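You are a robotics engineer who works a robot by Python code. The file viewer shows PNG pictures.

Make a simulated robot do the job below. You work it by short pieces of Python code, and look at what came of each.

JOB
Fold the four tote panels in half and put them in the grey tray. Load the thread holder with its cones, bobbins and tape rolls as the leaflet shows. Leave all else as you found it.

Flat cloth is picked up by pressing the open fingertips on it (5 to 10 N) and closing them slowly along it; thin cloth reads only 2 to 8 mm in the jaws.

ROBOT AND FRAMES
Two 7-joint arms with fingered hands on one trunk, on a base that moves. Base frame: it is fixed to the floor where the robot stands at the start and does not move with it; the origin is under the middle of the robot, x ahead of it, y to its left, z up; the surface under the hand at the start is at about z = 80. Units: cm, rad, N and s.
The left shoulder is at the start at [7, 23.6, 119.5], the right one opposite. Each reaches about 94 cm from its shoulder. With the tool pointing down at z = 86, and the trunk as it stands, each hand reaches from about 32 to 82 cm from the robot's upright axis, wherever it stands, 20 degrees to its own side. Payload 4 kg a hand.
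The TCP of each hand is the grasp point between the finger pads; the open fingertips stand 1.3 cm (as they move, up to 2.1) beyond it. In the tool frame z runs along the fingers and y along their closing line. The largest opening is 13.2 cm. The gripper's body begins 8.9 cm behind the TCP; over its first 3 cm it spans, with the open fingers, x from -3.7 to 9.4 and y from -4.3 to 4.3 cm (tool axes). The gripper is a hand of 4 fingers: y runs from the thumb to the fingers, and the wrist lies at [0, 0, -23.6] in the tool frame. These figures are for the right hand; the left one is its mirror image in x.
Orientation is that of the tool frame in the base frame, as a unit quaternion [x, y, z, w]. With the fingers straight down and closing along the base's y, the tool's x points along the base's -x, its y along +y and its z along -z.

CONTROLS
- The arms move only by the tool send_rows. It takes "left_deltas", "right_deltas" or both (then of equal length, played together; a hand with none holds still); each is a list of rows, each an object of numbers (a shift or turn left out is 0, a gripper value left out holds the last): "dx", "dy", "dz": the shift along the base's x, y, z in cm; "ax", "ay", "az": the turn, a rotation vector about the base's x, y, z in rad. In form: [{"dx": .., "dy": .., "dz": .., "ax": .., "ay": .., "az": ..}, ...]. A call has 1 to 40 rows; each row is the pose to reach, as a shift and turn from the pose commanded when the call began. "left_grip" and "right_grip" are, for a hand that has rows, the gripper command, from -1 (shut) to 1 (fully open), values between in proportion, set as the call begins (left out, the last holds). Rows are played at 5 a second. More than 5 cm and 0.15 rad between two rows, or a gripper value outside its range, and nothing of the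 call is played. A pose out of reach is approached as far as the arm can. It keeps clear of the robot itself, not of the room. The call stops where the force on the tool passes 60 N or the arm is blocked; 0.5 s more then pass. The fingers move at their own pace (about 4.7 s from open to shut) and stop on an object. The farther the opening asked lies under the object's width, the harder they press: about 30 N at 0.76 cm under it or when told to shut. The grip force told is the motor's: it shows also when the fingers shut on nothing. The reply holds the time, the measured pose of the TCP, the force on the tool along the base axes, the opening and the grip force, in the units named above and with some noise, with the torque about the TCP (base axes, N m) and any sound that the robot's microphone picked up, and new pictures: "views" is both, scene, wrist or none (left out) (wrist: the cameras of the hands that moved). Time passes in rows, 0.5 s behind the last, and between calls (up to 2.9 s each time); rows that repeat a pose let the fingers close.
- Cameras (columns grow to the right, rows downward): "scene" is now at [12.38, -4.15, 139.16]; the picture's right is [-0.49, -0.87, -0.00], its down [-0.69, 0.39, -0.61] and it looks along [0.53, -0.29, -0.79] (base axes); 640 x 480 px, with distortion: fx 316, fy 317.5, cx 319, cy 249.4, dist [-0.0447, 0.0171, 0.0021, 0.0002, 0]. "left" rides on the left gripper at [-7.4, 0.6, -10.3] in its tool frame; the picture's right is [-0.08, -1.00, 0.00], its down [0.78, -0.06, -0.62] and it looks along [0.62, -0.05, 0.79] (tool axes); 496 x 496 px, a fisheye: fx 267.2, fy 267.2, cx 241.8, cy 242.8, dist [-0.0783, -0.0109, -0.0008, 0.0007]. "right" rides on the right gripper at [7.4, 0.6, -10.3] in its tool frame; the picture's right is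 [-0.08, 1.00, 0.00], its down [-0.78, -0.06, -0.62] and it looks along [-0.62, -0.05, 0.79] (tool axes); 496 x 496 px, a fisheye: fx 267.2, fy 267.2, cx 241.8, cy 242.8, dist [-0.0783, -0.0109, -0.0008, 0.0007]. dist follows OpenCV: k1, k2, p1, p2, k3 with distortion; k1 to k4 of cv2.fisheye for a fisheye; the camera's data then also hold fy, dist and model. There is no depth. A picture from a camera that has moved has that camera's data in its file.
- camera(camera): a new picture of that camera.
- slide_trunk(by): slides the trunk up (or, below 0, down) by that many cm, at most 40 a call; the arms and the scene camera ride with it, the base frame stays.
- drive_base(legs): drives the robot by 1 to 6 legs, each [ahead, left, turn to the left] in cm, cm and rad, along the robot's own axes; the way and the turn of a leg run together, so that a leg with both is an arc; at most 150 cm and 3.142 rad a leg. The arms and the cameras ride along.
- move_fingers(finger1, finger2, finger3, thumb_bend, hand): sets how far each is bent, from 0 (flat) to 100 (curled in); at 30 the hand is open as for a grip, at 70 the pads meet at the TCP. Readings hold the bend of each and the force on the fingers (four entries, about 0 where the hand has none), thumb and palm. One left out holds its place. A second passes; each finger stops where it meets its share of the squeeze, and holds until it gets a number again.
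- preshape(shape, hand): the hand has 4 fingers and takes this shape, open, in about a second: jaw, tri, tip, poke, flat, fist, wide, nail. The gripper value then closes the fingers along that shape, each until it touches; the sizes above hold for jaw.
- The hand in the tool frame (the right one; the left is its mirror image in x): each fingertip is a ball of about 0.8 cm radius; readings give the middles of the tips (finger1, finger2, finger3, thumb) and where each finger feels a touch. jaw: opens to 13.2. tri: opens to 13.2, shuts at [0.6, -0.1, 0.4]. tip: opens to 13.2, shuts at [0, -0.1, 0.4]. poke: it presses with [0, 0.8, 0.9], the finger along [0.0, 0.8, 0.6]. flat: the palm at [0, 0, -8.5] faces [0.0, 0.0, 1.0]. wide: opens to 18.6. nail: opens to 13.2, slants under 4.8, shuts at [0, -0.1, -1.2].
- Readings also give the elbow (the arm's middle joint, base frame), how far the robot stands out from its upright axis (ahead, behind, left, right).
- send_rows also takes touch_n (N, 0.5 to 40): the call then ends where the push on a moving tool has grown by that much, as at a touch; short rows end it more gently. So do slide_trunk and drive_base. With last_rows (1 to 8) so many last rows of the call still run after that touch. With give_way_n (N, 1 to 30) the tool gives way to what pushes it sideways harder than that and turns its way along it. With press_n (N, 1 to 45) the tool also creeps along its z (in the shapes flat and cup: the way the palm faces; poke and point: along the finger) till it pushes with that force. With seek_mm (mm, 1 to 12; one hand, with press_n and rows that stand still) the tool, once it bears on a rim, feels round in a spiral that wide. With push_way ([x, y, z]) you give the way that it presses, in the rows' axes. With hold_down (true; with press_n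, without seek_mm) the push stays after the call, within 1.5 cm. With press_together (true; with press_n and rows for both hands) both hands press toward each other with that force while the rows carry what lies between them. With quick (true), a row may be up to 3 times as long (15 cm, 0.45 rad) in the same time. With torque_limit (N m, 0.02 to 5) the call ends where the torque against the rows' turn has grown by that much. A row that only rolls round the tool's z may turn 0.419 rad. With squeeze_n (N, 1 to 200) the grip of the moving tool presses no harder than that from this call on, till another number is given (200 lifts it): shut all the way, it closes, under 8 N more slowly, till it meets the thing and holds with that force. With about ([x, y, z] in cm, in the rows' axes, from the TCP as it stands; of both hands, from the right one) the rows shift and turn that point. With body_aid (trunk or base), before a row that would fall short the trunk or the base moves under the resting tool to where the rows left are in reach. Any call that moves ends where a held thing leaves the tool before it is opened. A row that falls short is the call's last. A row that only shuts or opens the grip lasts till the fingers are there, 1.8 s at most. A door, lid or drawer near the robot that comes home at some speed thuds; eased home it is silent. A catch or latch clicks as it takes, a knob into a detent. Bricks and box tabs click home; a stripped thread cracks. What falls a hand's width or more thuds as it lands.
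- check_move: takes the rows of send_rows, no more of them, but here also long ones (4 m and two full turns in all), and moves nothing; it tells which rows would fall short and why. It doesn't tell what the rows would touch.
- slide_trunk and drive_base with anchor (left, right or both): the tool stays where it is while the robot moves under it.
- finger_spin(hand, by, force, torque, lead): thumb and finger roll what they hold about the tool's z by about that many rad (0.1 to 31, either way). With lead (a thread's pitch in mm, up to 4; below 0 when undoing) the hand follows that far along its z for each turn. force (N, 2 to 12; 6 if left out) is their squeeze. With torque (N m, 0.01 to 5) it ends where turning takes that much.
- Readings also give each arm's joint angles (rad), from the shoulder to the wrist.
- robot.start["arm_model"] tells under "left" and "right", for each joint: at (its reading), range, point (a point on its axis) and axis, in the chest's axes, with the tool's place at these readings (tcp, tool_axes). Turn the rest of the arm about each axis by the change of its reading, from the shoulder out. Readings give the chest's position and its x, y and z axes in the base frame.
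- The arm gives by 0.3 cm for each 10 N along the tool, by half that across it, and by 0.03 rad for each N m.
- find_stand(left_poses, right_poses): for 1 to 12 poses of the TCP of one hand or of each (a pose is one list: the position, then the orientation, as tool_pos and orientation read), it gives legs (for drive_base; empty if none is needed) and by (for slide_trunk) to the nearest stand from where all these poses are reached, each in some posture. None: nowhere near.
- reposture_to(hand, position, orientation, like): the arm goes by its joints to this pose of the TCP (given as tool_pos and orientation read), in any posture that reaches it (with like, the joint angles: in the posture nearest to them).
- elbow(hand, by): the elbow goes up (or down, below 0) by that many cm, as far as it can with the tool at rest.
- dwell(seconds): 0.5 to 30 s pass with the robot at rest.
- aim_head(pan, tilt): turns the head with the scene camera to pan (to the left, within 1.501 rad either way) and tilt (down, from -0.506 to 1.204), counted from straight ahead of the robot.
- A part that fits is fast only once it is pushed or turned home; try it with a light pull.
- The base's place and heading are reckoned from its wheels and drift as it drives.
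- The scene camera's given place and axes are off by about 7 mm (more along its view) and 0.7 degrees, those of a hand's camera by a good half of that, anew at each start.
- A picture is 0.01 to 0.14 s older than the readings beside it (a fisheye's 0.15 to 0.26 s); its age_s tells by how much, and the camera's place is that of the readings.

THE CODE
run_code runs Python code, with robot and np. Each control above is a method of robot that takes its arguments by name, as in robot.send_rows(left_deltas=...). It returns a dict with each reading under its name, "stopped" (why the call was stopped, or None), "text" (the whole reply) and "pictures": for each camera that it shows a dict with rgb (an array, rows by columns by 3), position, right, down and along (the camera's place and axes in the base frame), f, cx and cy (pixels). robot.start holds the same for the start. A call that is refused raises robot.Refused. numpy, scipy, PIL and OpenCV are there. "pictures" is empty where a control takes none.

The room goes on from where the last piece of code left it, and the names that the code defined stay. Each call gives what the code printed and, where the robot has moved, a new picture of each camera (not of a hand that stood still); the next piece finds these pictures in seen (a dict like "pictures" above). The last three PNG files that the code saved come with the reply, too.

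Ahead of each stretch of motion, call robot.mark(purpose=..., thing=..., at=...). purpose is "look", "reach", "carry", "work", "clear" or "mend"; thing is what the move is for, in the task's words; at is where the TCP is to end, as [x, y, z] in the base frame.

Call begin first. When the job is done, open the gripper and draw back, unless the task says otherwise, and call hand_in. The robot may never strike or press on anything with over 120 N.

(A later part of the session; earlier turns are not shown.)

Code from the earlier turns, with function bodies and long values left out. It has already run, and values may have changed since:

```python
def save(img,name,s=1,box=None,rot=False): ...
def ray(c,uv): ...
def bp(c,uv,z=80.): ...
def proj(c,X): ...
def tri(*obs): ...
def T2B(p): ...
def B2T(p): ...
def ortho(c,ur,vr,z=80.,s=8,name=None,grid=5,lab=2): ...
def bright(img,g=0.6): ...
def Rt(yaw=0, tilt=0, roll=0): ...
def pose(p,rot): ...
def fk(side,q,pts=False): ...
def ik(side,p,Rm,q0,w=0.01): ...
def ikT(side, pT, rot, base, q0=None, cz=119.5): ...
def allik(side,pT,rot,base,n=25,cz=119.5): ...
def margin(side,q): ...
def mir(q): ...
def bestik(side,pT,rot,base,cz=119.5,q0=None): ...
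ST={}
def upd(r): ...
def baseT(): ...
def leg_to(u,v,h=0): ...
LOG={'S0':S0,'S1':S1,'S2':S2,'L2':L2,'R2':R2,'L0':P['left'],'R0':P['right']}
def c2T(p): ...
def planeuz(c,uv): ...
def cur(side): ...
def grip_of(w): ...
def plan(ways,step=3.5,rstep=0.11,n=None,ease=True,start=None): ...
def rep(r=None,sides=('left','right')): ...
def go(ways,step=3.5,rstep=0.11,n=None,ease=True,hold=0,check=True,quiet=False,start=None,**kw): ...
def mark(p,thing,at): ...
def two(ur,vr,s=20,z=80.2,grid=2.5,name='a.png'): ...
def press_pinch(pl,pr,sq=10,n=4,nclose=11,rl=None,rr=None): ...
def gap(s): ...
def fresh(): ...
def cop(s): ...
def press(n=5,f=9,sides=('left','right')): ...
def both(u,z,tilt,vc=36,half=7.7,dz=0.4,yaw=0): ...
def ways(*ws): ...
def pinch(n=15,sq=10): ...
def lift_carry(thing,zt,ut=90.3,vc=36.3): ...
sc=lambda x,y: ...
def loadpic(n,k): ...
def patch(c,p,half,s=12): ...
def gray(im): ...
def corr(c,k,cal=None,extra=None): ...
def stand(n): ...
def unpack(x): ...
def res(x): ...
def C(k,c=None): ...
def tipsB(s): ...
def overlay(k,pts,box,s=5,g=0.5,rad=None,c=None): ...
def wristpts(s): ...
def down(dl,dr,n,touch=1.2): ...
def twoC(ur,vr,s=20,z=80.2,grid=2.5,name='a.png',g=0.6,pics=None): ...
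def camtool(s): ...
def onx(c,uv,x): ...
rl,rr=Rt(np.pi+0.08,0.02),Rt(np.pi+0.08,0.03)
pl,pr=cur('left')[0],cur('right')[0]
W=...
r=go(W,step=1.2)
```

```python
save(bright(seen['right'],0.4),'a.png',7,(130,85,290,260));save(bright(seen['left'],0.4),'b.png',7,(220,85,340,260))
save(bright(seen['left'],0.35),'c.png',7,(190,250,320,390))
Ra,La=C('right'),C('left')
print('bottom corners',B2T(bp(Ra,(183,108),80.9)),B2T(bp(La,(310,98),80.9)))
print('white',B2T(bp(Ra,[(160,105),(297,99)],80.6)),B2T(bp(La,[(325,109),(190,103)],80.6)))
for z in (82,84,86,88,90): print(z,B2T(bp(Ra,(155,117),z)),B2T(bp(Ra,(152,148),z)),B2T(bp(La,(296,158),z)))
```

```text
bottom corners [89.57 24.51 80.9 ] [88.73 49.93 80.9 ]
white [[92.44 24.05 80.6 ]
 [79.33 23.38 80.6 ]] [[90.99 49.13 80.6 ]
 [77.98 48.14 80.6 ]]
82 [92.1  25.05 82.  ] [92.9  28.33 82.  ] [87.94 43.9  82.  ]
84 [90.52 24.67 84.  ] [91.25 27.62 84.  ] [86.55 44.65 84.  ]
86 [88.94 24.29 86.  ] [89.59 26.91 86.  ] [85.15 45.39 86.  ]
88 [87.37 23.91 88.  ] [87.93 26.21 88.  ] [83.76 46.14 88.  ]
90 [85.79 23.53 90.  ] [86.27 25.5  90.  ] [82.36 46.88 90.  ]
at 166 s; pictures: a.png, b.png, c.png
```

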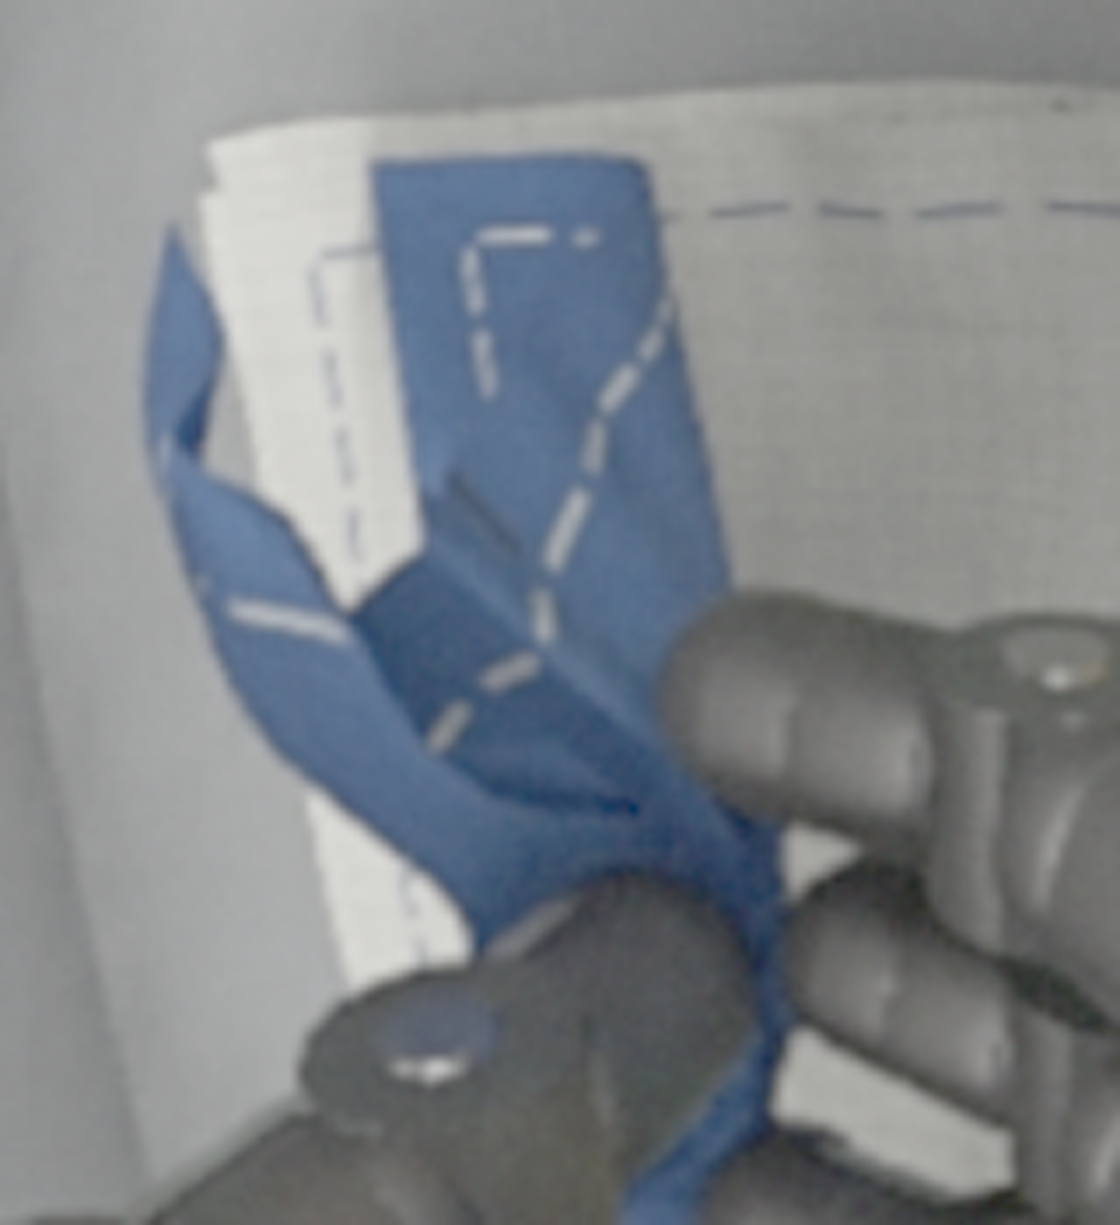

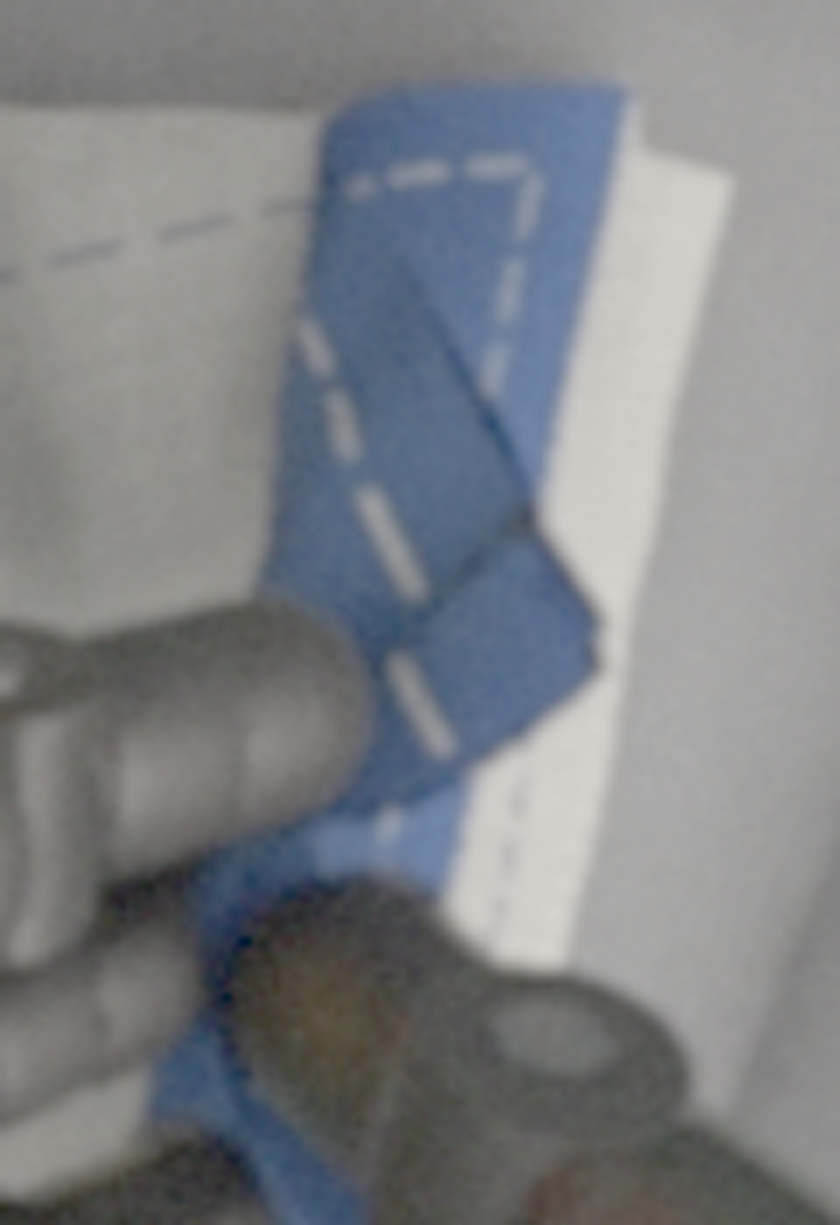

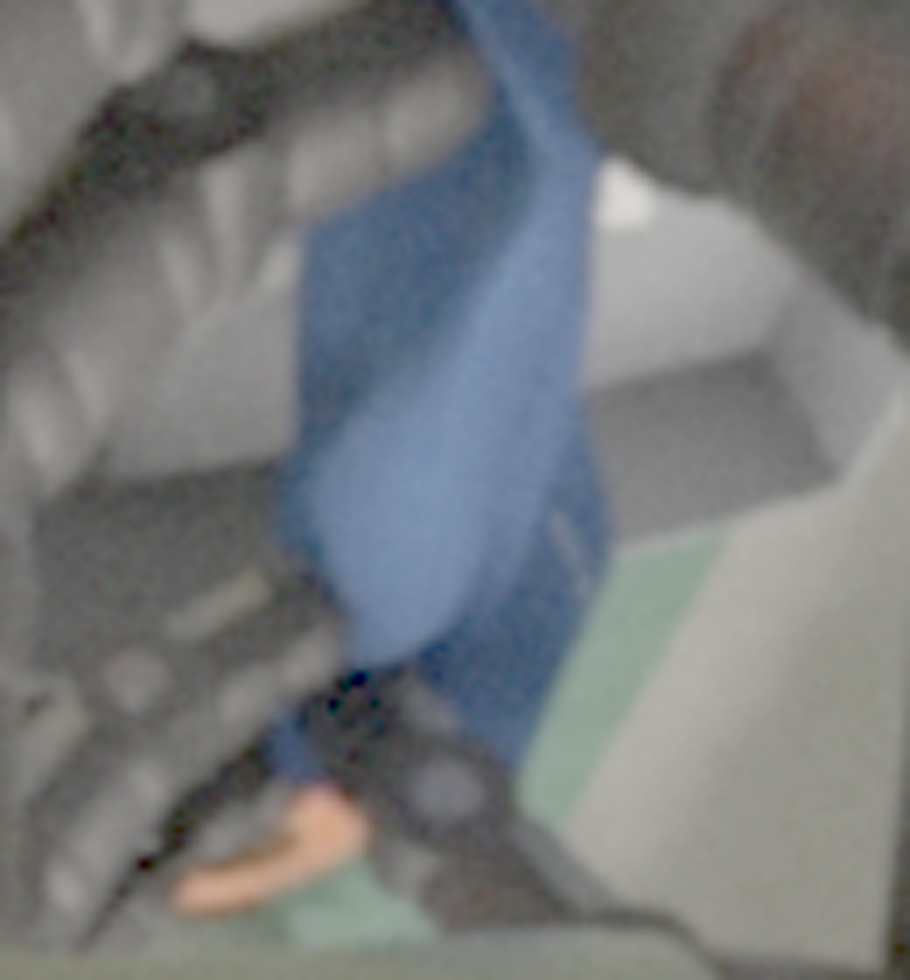

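```python
mark('work','fold blue tote panel',[80.3,36.5,84.3])
W=ways(both(84.5,93,0.45,36.5,7.5,yaw=-0.05),both(89,92.8,0.52,36.7,7.5,yaw=-0.04))
r=go(W,step=1.4,quiet=True)
fresh();save(bright(seen['right'],0.4),'a.png',2.2);save(bright(seen['left'],0.4),'b.png',2.2);save(bright(seen['scene'],0.6),'c.png',7,(240,200,410,320))
```

```text
at 169 s; pictures: scene, right, left, a.png, b.png, c.png
```

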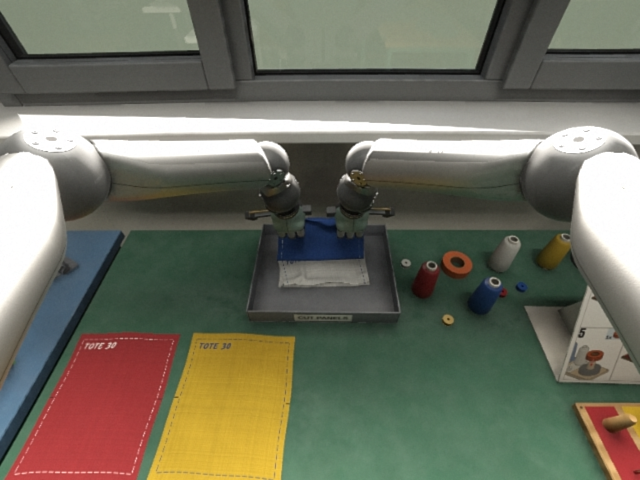

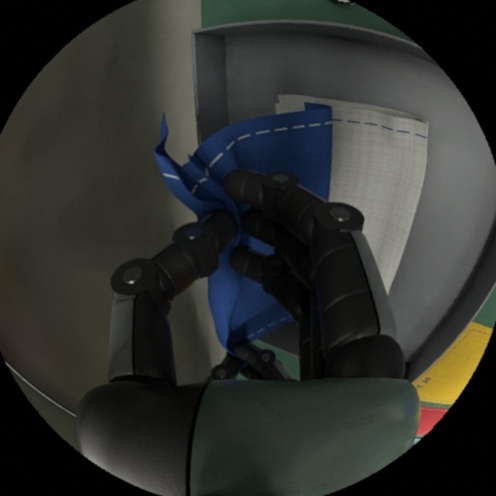

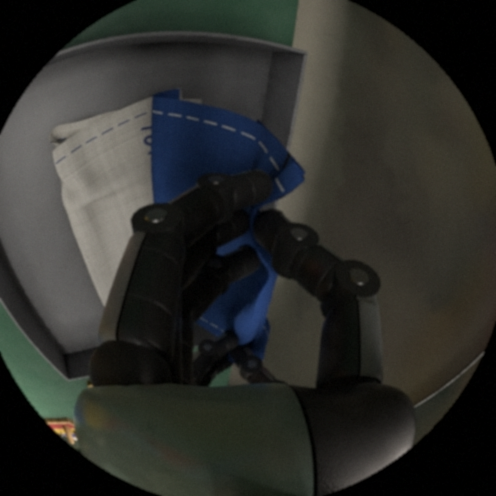

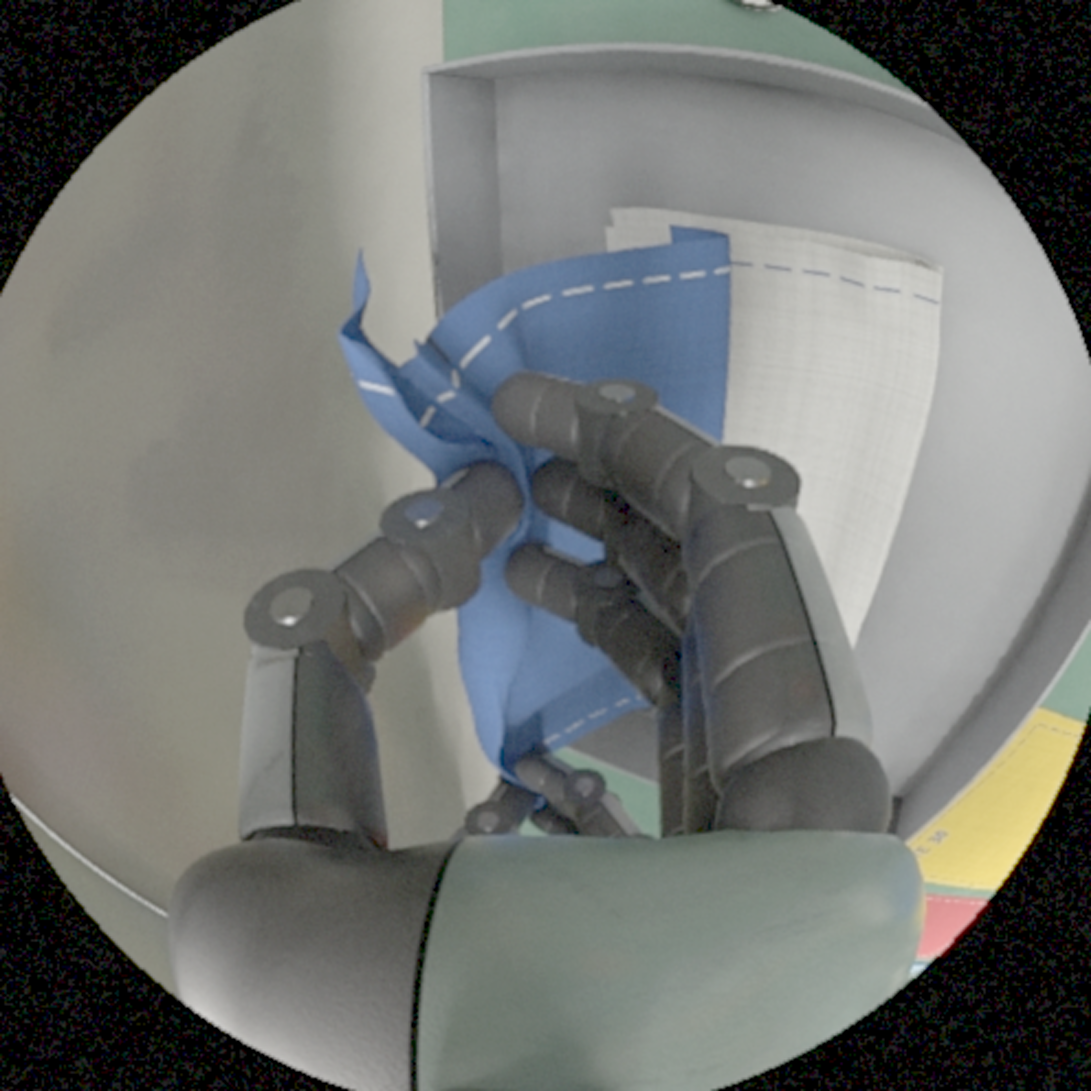

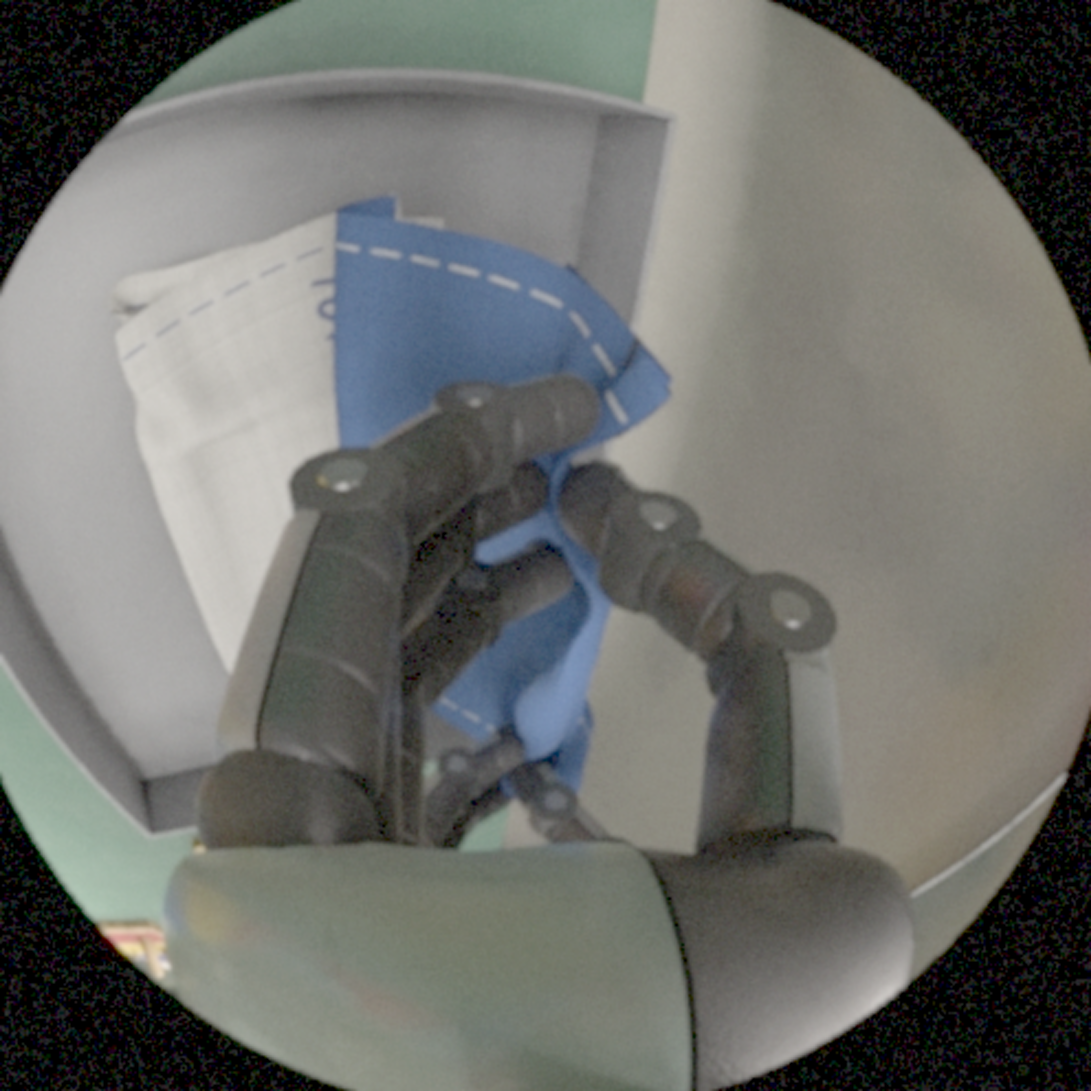

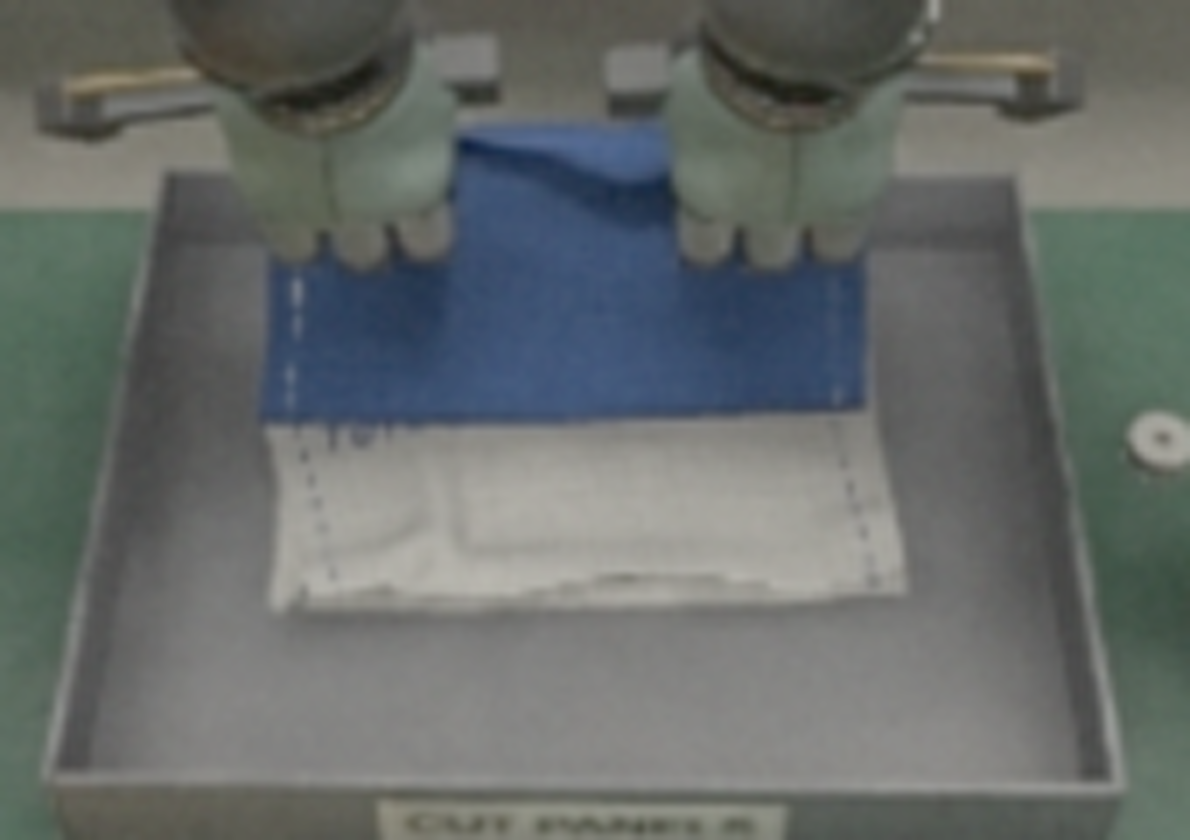

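```python
W=ways(both(85.5,91.2,0.5,36.7,7.6,yaw=-0.04),both(82.5,87.8,0.47,36.7,7.7,yaw=-0.04),both(80.3,84.4,0.42,36.7,7.7,yaw=-0.04))
r=go(W,step=1.1)
fresh();save(bright(seen['right'],0.4),'a.png',2.2);save(bright(seen['left'],0.4),'b.png',2.2);twoC((71,97),(19,53),z=81,name='c.png')
```

```text
> left joints allow a turn about the tool's z of: [2.793, -6.283]
  > right joints allow a turn about the tool's z of: [6.283, -2.793]
left T [80.02 44.36 84.47] F [-0.03 -1.08  0.8 ] w 0.0 gf 9.9 ff [0.0, 0.1, 0.0, 0.1, 0.0, 0.1] q [ 1.52  0.3  -2.08  1.45 -0.86 -0.38 -0.42]
right T [80.61 28.99 84.84] F [-0.53 -0.3   0.2 ] w 0.0 gf 10.1 ff [0.0, 0.0, 0.0, 0.1, 0.1, 0.0] q [ 1.51  0.22 -2.07  1.38 -0.89 -0.36 -0.45]
at 172 s; pictures: scene, right, left, a.png, b.png, c.png
```

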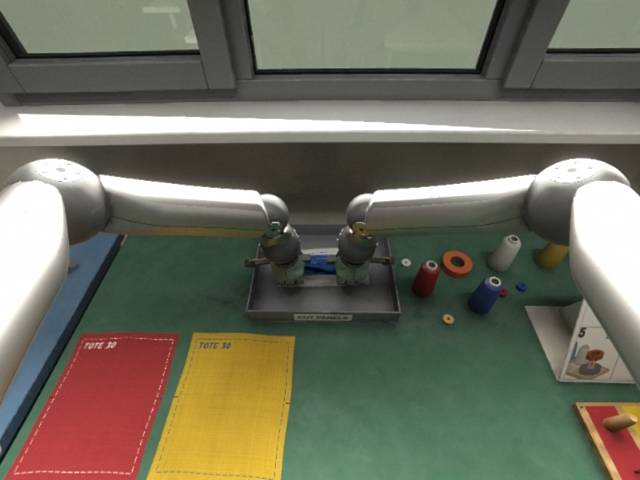

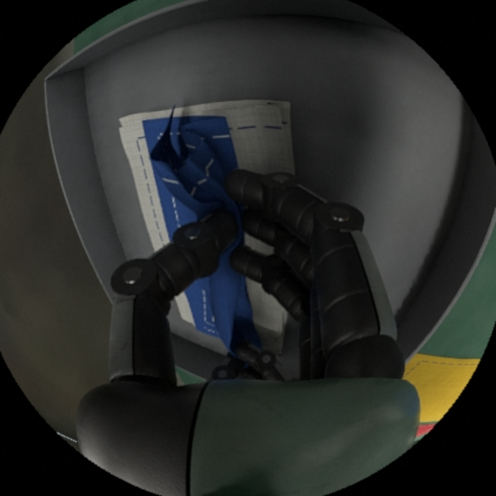

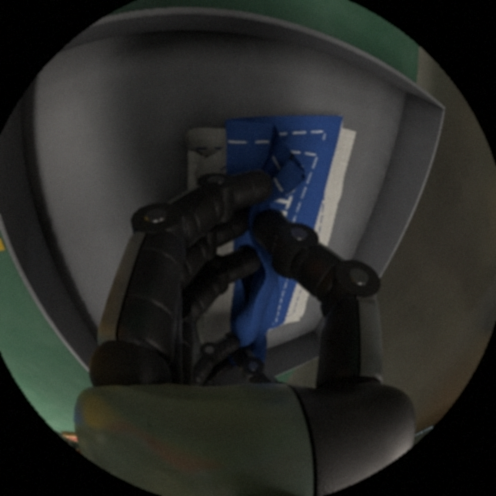

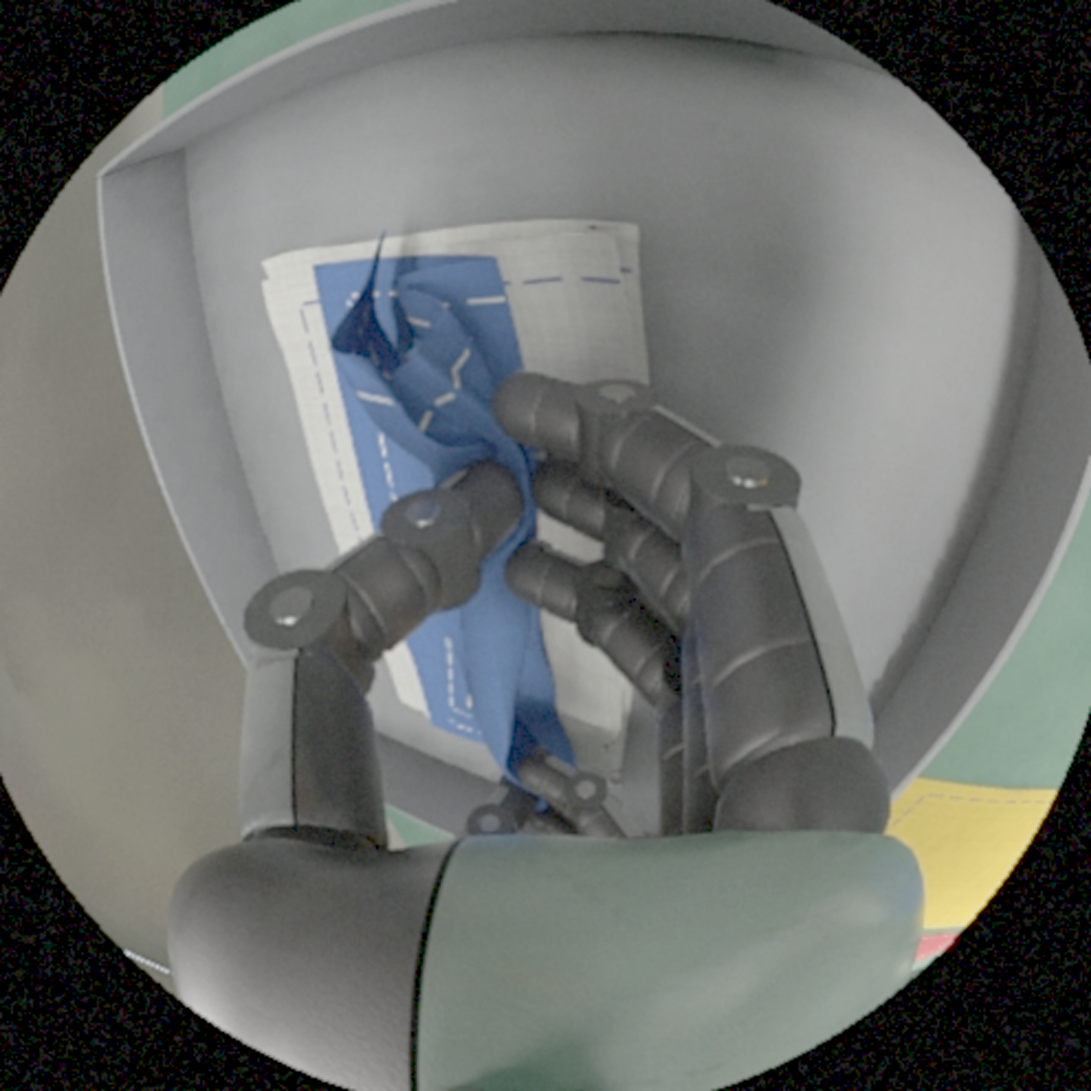

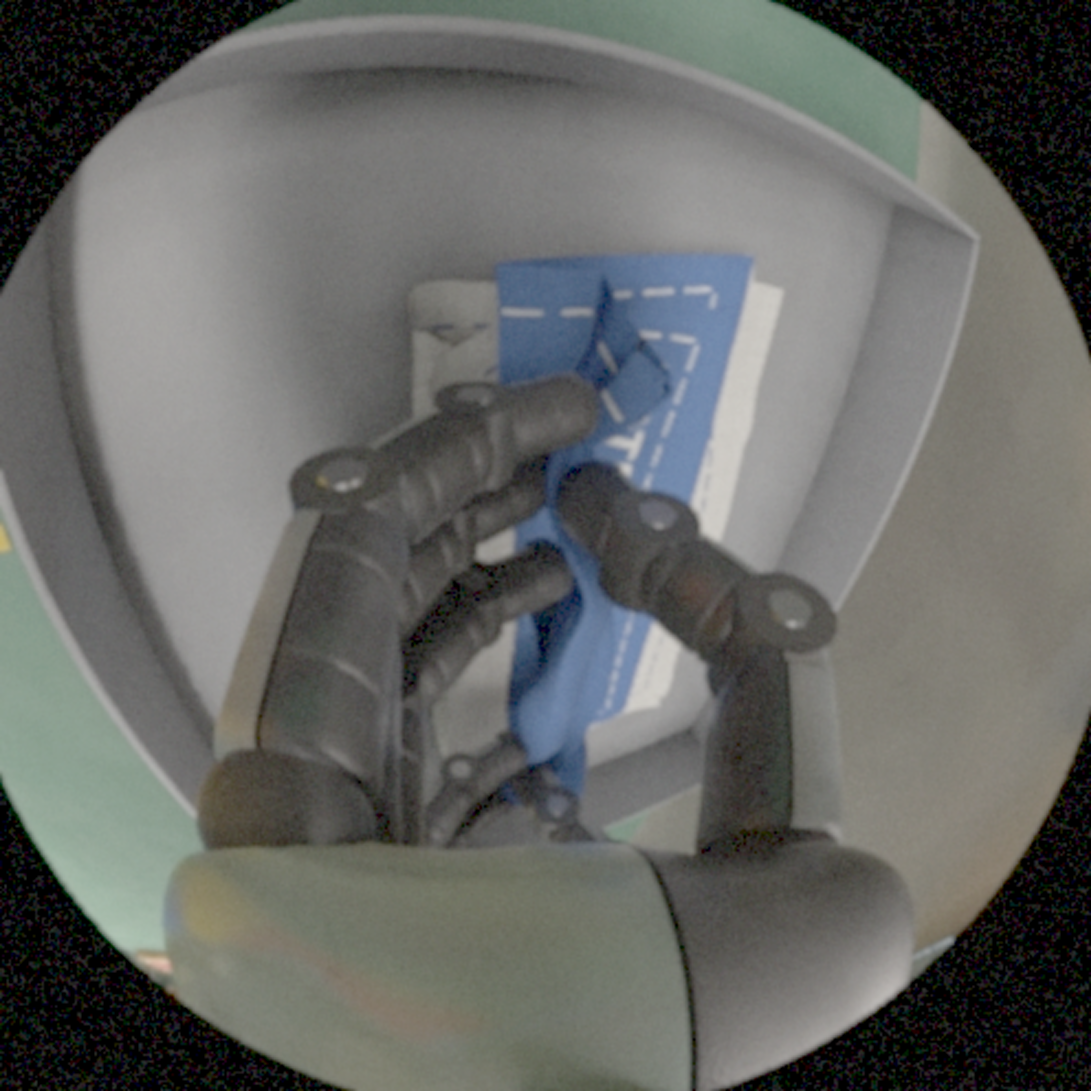

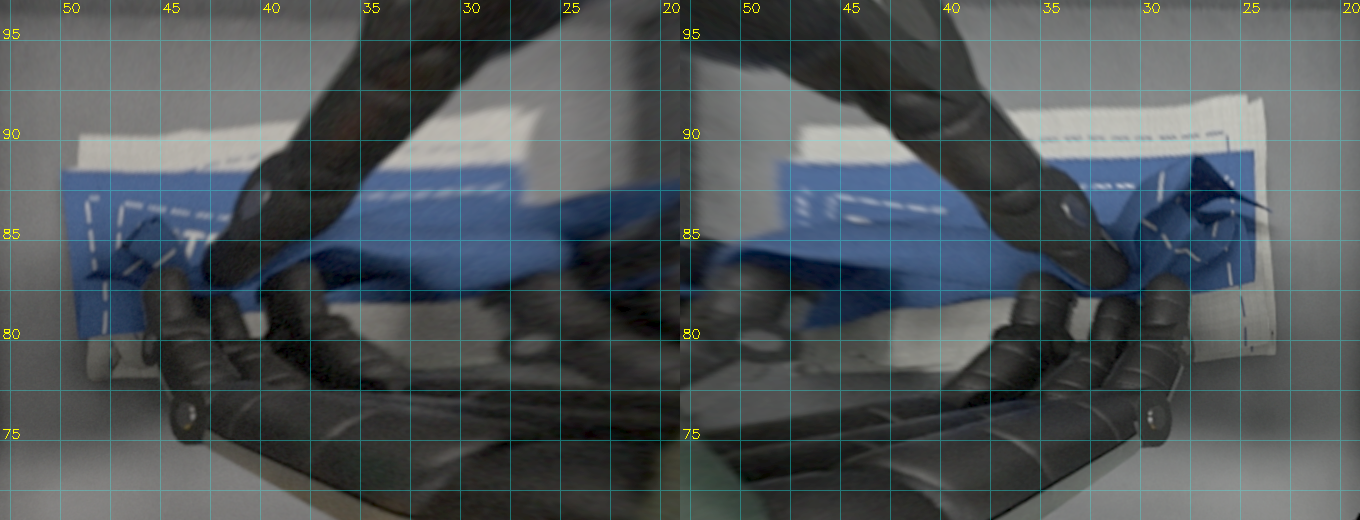

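```python
mark('mend','blue tote panel',[60,28,83])
W=ways(both(82,90,0.42,36.6,7.6,yaw=-0.03),both(83.5,98,0.42,36.5,7.6),both(80,104.5,0.4,35.5,7.6),both(66,104,0.25,32,7.6))
r=go(W,step=2.2);print(gap('left'),gap('right'))
r=upd(robot.drive_base(legs=[leg_to(9,34.5)]));rep(r);print(baseT())
W=ways(both(48,102,0.0,29,7.6),both(40,99.2,-0.15,28,7.6),both(48,96.6,-0.15,28,7.6),both(55,89,-0.15,28,7.6),both(60,83.4,-0.2,28,7.6))
print(robot.check_move(**plan(W,step=2.5))['text'])
```

```text
> left joints allow a turn about the tool's z of: [3.316, -2.967]
  > right joints allow a turn about the tool's z of: [2.967, -3.142]
left T [ 66.    39.59 104.04] F [ 0.24 -1.51  1.1 ] w 0.0 gf 10.0 ff [0.0, 0.0, 0.0, 0.0, 0.0, 0.0] q [ 1.96  0.31 -1.93  1.99 -1.23 -0.01  0.08]
right T [ 66.01  24.34 104.46] F [-0.5   0.78 -0.1 ] w 0.0 gf 9.9 ff [0.0, 0.0, 0.0, 0.1, 0.1, 0.1] q [ 1.99  0.48 -1.96  2.09 -1.23 -0.02 -0.  ]
1.83 1.86
left T [ 59.34  39.35 104.13] F [-0.17 -1.56  0.3 ] w 0.0 gf 9.2 ff [0.0, 0.0, 0.0, 0.0, 0.1, 0.0] q [ 1.96  0.31 -1.93  1.98 -1.23 -0.01  0.08]
right T [ 59.19  24.09 104.52] F [-0.5   0.78  0.6 ] w 0.0 gf 9.8 ff [0.0, 0.1, 0.1, 0.1, 0.1, 0.1] q [ 1.99  0.48 -1.96  2.08 -1.23 -0.02 -0.01]
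[ 9.36 34.88  0.  ]
every row is in reach
left fingertips at the last pose, as now bent (base frame): [[69.5, 14.8, 83.0], [67.9, 12.9, 82.8], [67.9, 10.5, 82.9], [69.6, 12.3, 82.7]]
right fingertips at the last pose, as now bent (base frame): [[62.5, -3.7, 83.3], [62.7, -1.3, 83.2], [64.3, 0.5, 83.4], [64.4, -1.9, 83.1]]
at 179 s; pictures: scene, right, left
```

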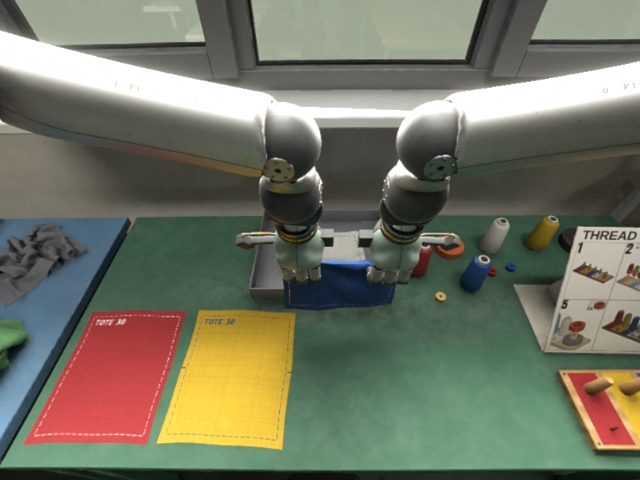

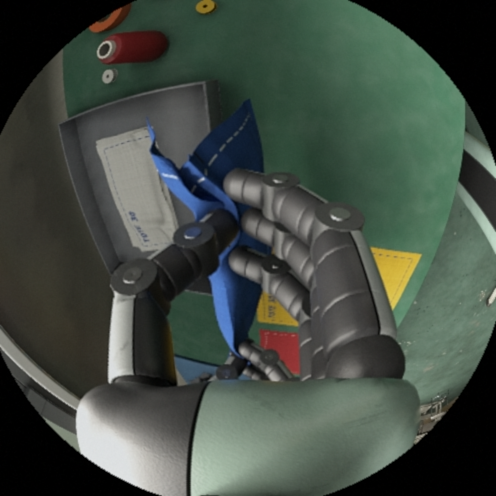

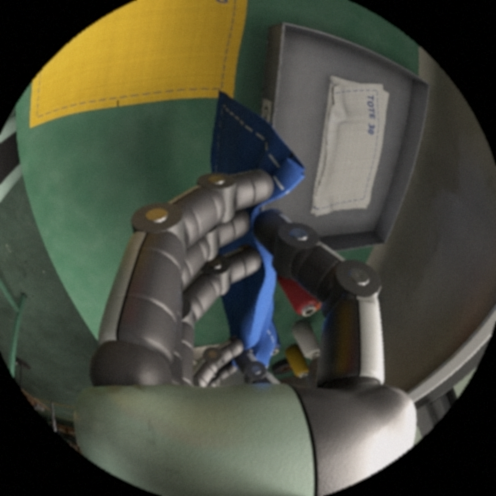

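```python
print(B2T(tri((C('right'),(249,99)),(C('scene'),(392,303)))[0]),tri((C('right'),(249,99)),(C('scene'),(392,303)))[1])
print(B2T(tri((C('left'),(220,92)),(C('scene'),(285,308)))[0]))
save(bright(seen['scene'],0.6),'a.png',7,(260,230,420,330))
LOG.update(S8=seen['scene'],L8=seen['left'],R8=seen['right'])
twoC((72,98),(19,53),z=80.6,name='b.png')
```

```text
[61.98 19.61 88.73] [0.25611784047311487, 0.25611784047309655]
[61.39 44.28 86.98]
at 179 s; pictures: a.png, b.png
```

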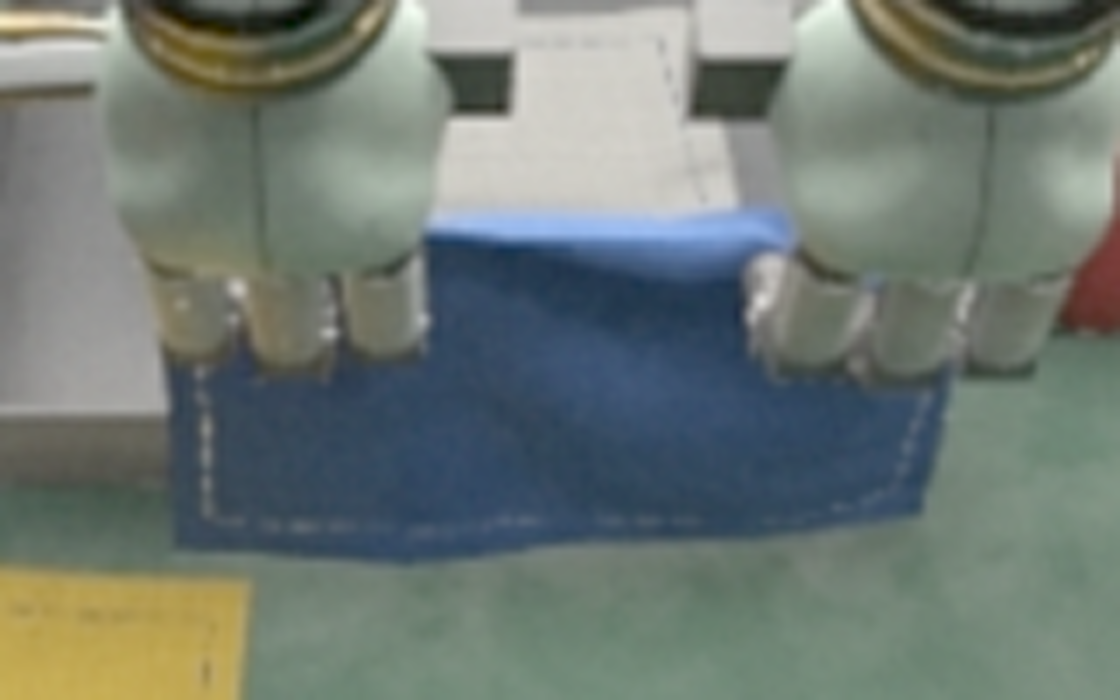

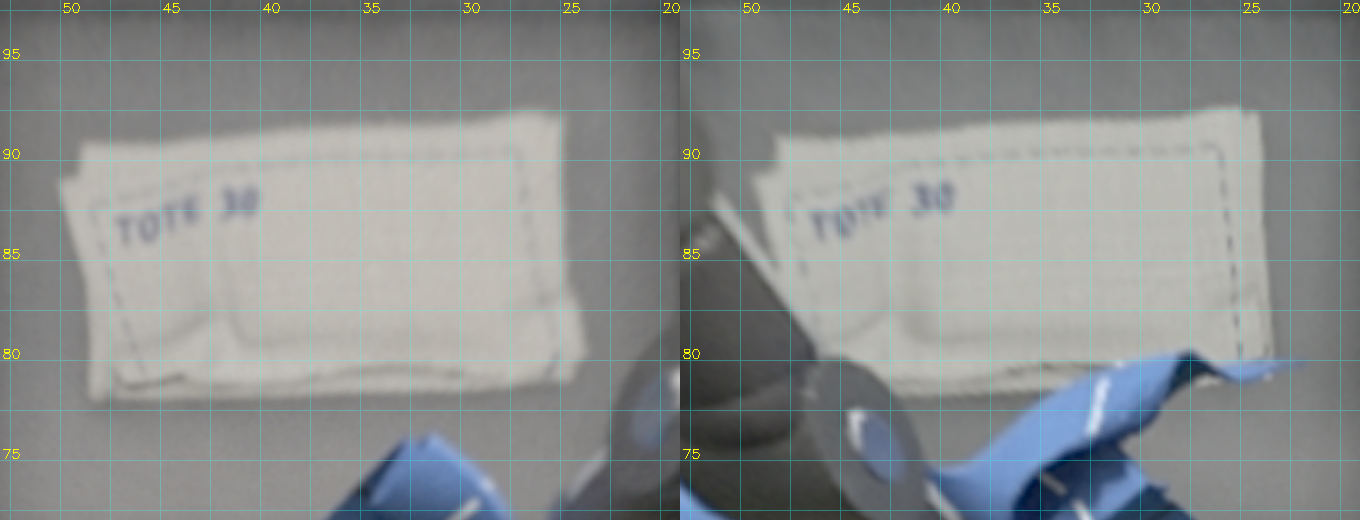

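```python
W=ways(both(48,101.5,0.05,29.3,7.45),both(39,98.2,-0.15,28,7.45))
r=go(W,step=2.6,quiet=True)
W=ways(both(43.5,96.6,-0.15,28,7.45),both(48.5,95.0,-0.17,28,7.45),both(54.5,89.3,-0.2,28,7.45),both(59.5,83.3,-0.25,28,7.45))
r=go(W,step=1.6)
W=ways(both(59.6,83.5,-0.25,28,7.45),both(59.6,85,-0.2,28,7.5))
r=go(W,n=7,ease=False,left_grip=grip_of(3.6),right_grip=grip_of(3.6),quiet=True)
W=ways(both(58.5,88,-0.15,28,7.8),both(45,87,0,28,8.1))
r=go(W,step=2.6)
fresh();twoC((33,67),(11,45),z=80.1,g=0.7)
```

```text
> left joints allow a turn about the tool's z of: [2.967, -3.491]
  > right joints allow a turn about the tool's z of: [3.665, -2.618]
left T [59.42 35.49 83.3 ] F [0.06 0.13 1.  ] w 0.0 gf 10.3 ff [0.0, 0.1, 0.0, 0.0, 0.0, 0.0] q [ 1.56 -0.02 -2.21  1.2  -1.02  0.44 -0.3 ]
right T [59.51 20.64 83.66] F [-0.31 -0.33  0.  ] w 0.0 gf 10.2 ff [0.0, 0.0, 0.1, 0.1, 0.1, 0.1] q [ 1.57  0.32 -2.17  1.4  -1.09  0.32 -0.48]
  > left joints allow a turn about the tool's z of: [3.491, -2.793]
  > right joints allow a turn about the tool's z of: [2.967, -2.967]
left T [44.96 36.12 87.04] F [-0.01  0.32  1.  ] w 3.65 gf 0.0 ff [0.1, 0.0, 0.0, 0.1, 0.0, 0.1] q [ 1.66  0.12 -2.11  2.01 -1.05 -0.14  0.27]
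right T [45.03 19.91 87.38] F [-0.23 -0.83  0.1 ] w 3.51 gf 0.0 ff [0.0, 0.0, 0.0, 0.0, 0.1, 0.1] q [ 1.67  0.55 -2.17  2.22 -1.06 -0.26  0.01]
at 193 s; pictures: scene, right, left, a.png
```

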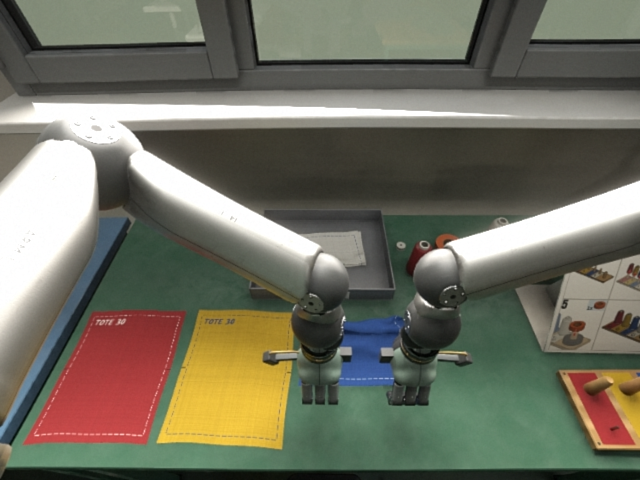

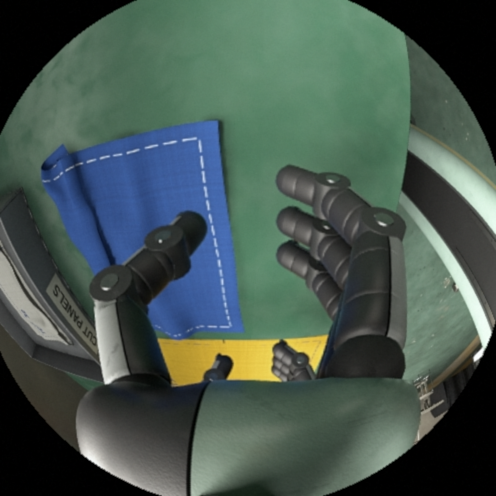

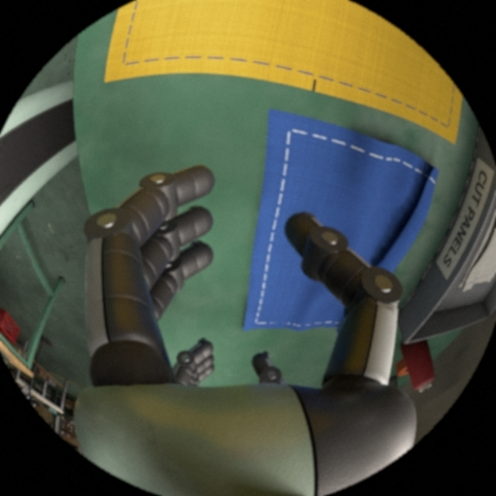

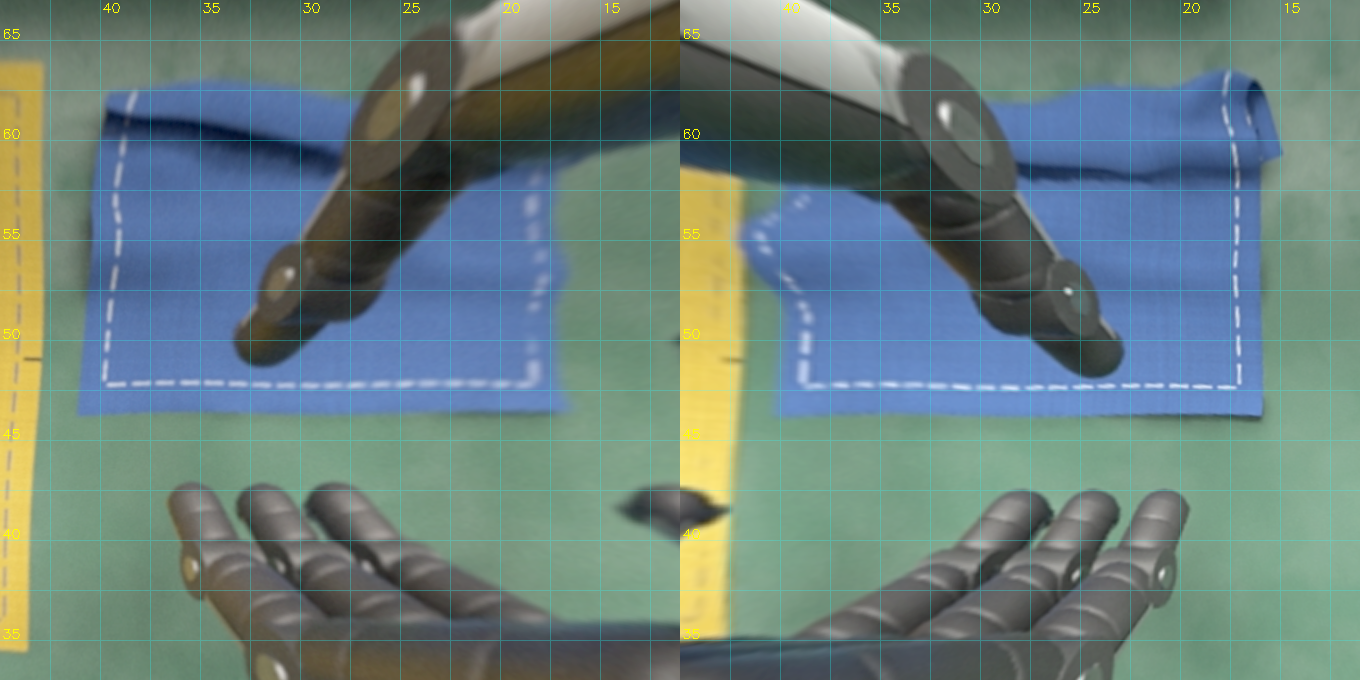

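```python
mark('mend','blue tote panel',[47.3,28.4,81.5])
def edge_pinch(pl,pr,yaw=0,n=5,lt=0.0,rt=0.008,f=6):
    r=go({'left':[([pl[0],pl[1],81.5],Rt(np.pi-yaw,lt))],'right':[([pr[0],pr[1],81.9],Rt(np.pi-yaw,rt))]},n=n,quiet=True)
    r=press(5,f)
    if min(ST['left_force'][2],ST['right_force'][2])<f*0.5: r=press(3,f)
    r=upd(robot.send_rows(left_deltas=[{}]*9,right_deltas=[{}]*9,press_n=f,left_grip=-1,right_grip=-1,squeeze_n=10));rep(r)
    print(ST['left_fingertips'],ST['right_fingertips'],gap('left'),gap('right'))
    fresh()
    save(bright(seen['right'],0.5),'a.png',4,(60,100,350,390));save(bright(seen['left'],0.5),'b.png',4,(150,100,440,390))
edge_pinch([47.3,36.8],[47.25,20.1])
```

```text
left [47.26 36.79 81.18] [-0.3   0.53  4.3 ] cop [-1.51  1.48]
right [47.23 20.11 81.59] [-0.36 -0.77  5.1 ] cop [0.6  1.64]
  > left joints allow a turn about the tool's z of: [3.316, -2.967]
  > right joints allow a turn about the tool's z of: [3.316, -2.967]
left T [47.35 36.76 81.27] F [-0.21 -0.29  5.9 ] w 0.0 gf 10.0 ff [0.0, 1.7, 0.0, 0.0, 1.6, 0.0] q [ 1.56  0.1  -2.2   1.85 -0.96 -0.18  0.13]
right T [47.29 20.1  81.51] F [ 1.41 -0.65  5.4 ] w 0.43 gf 10.4 ff [0.1, 0.0, 0.0, 0.0, 0.0, 0.0] q [ 1.54  0.51 -2.21  2.04 -0.98 -0.31 -0.13]
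[[-2.31, -0.56, 0.33], [-0.04, 0.96, 0.6], [2.28, -0.07, 0.39], [-0.05, -0.7, 0.43]] [[2.27, -0.58, 0.28], [-0.03, 0.02, 0.37], [-2.3, -0.29, 0.2], [0.02, -1.7, 0.19]] 1.67 1.73
at 201 s; pictures: scene, right, left, a.png, b.png
```

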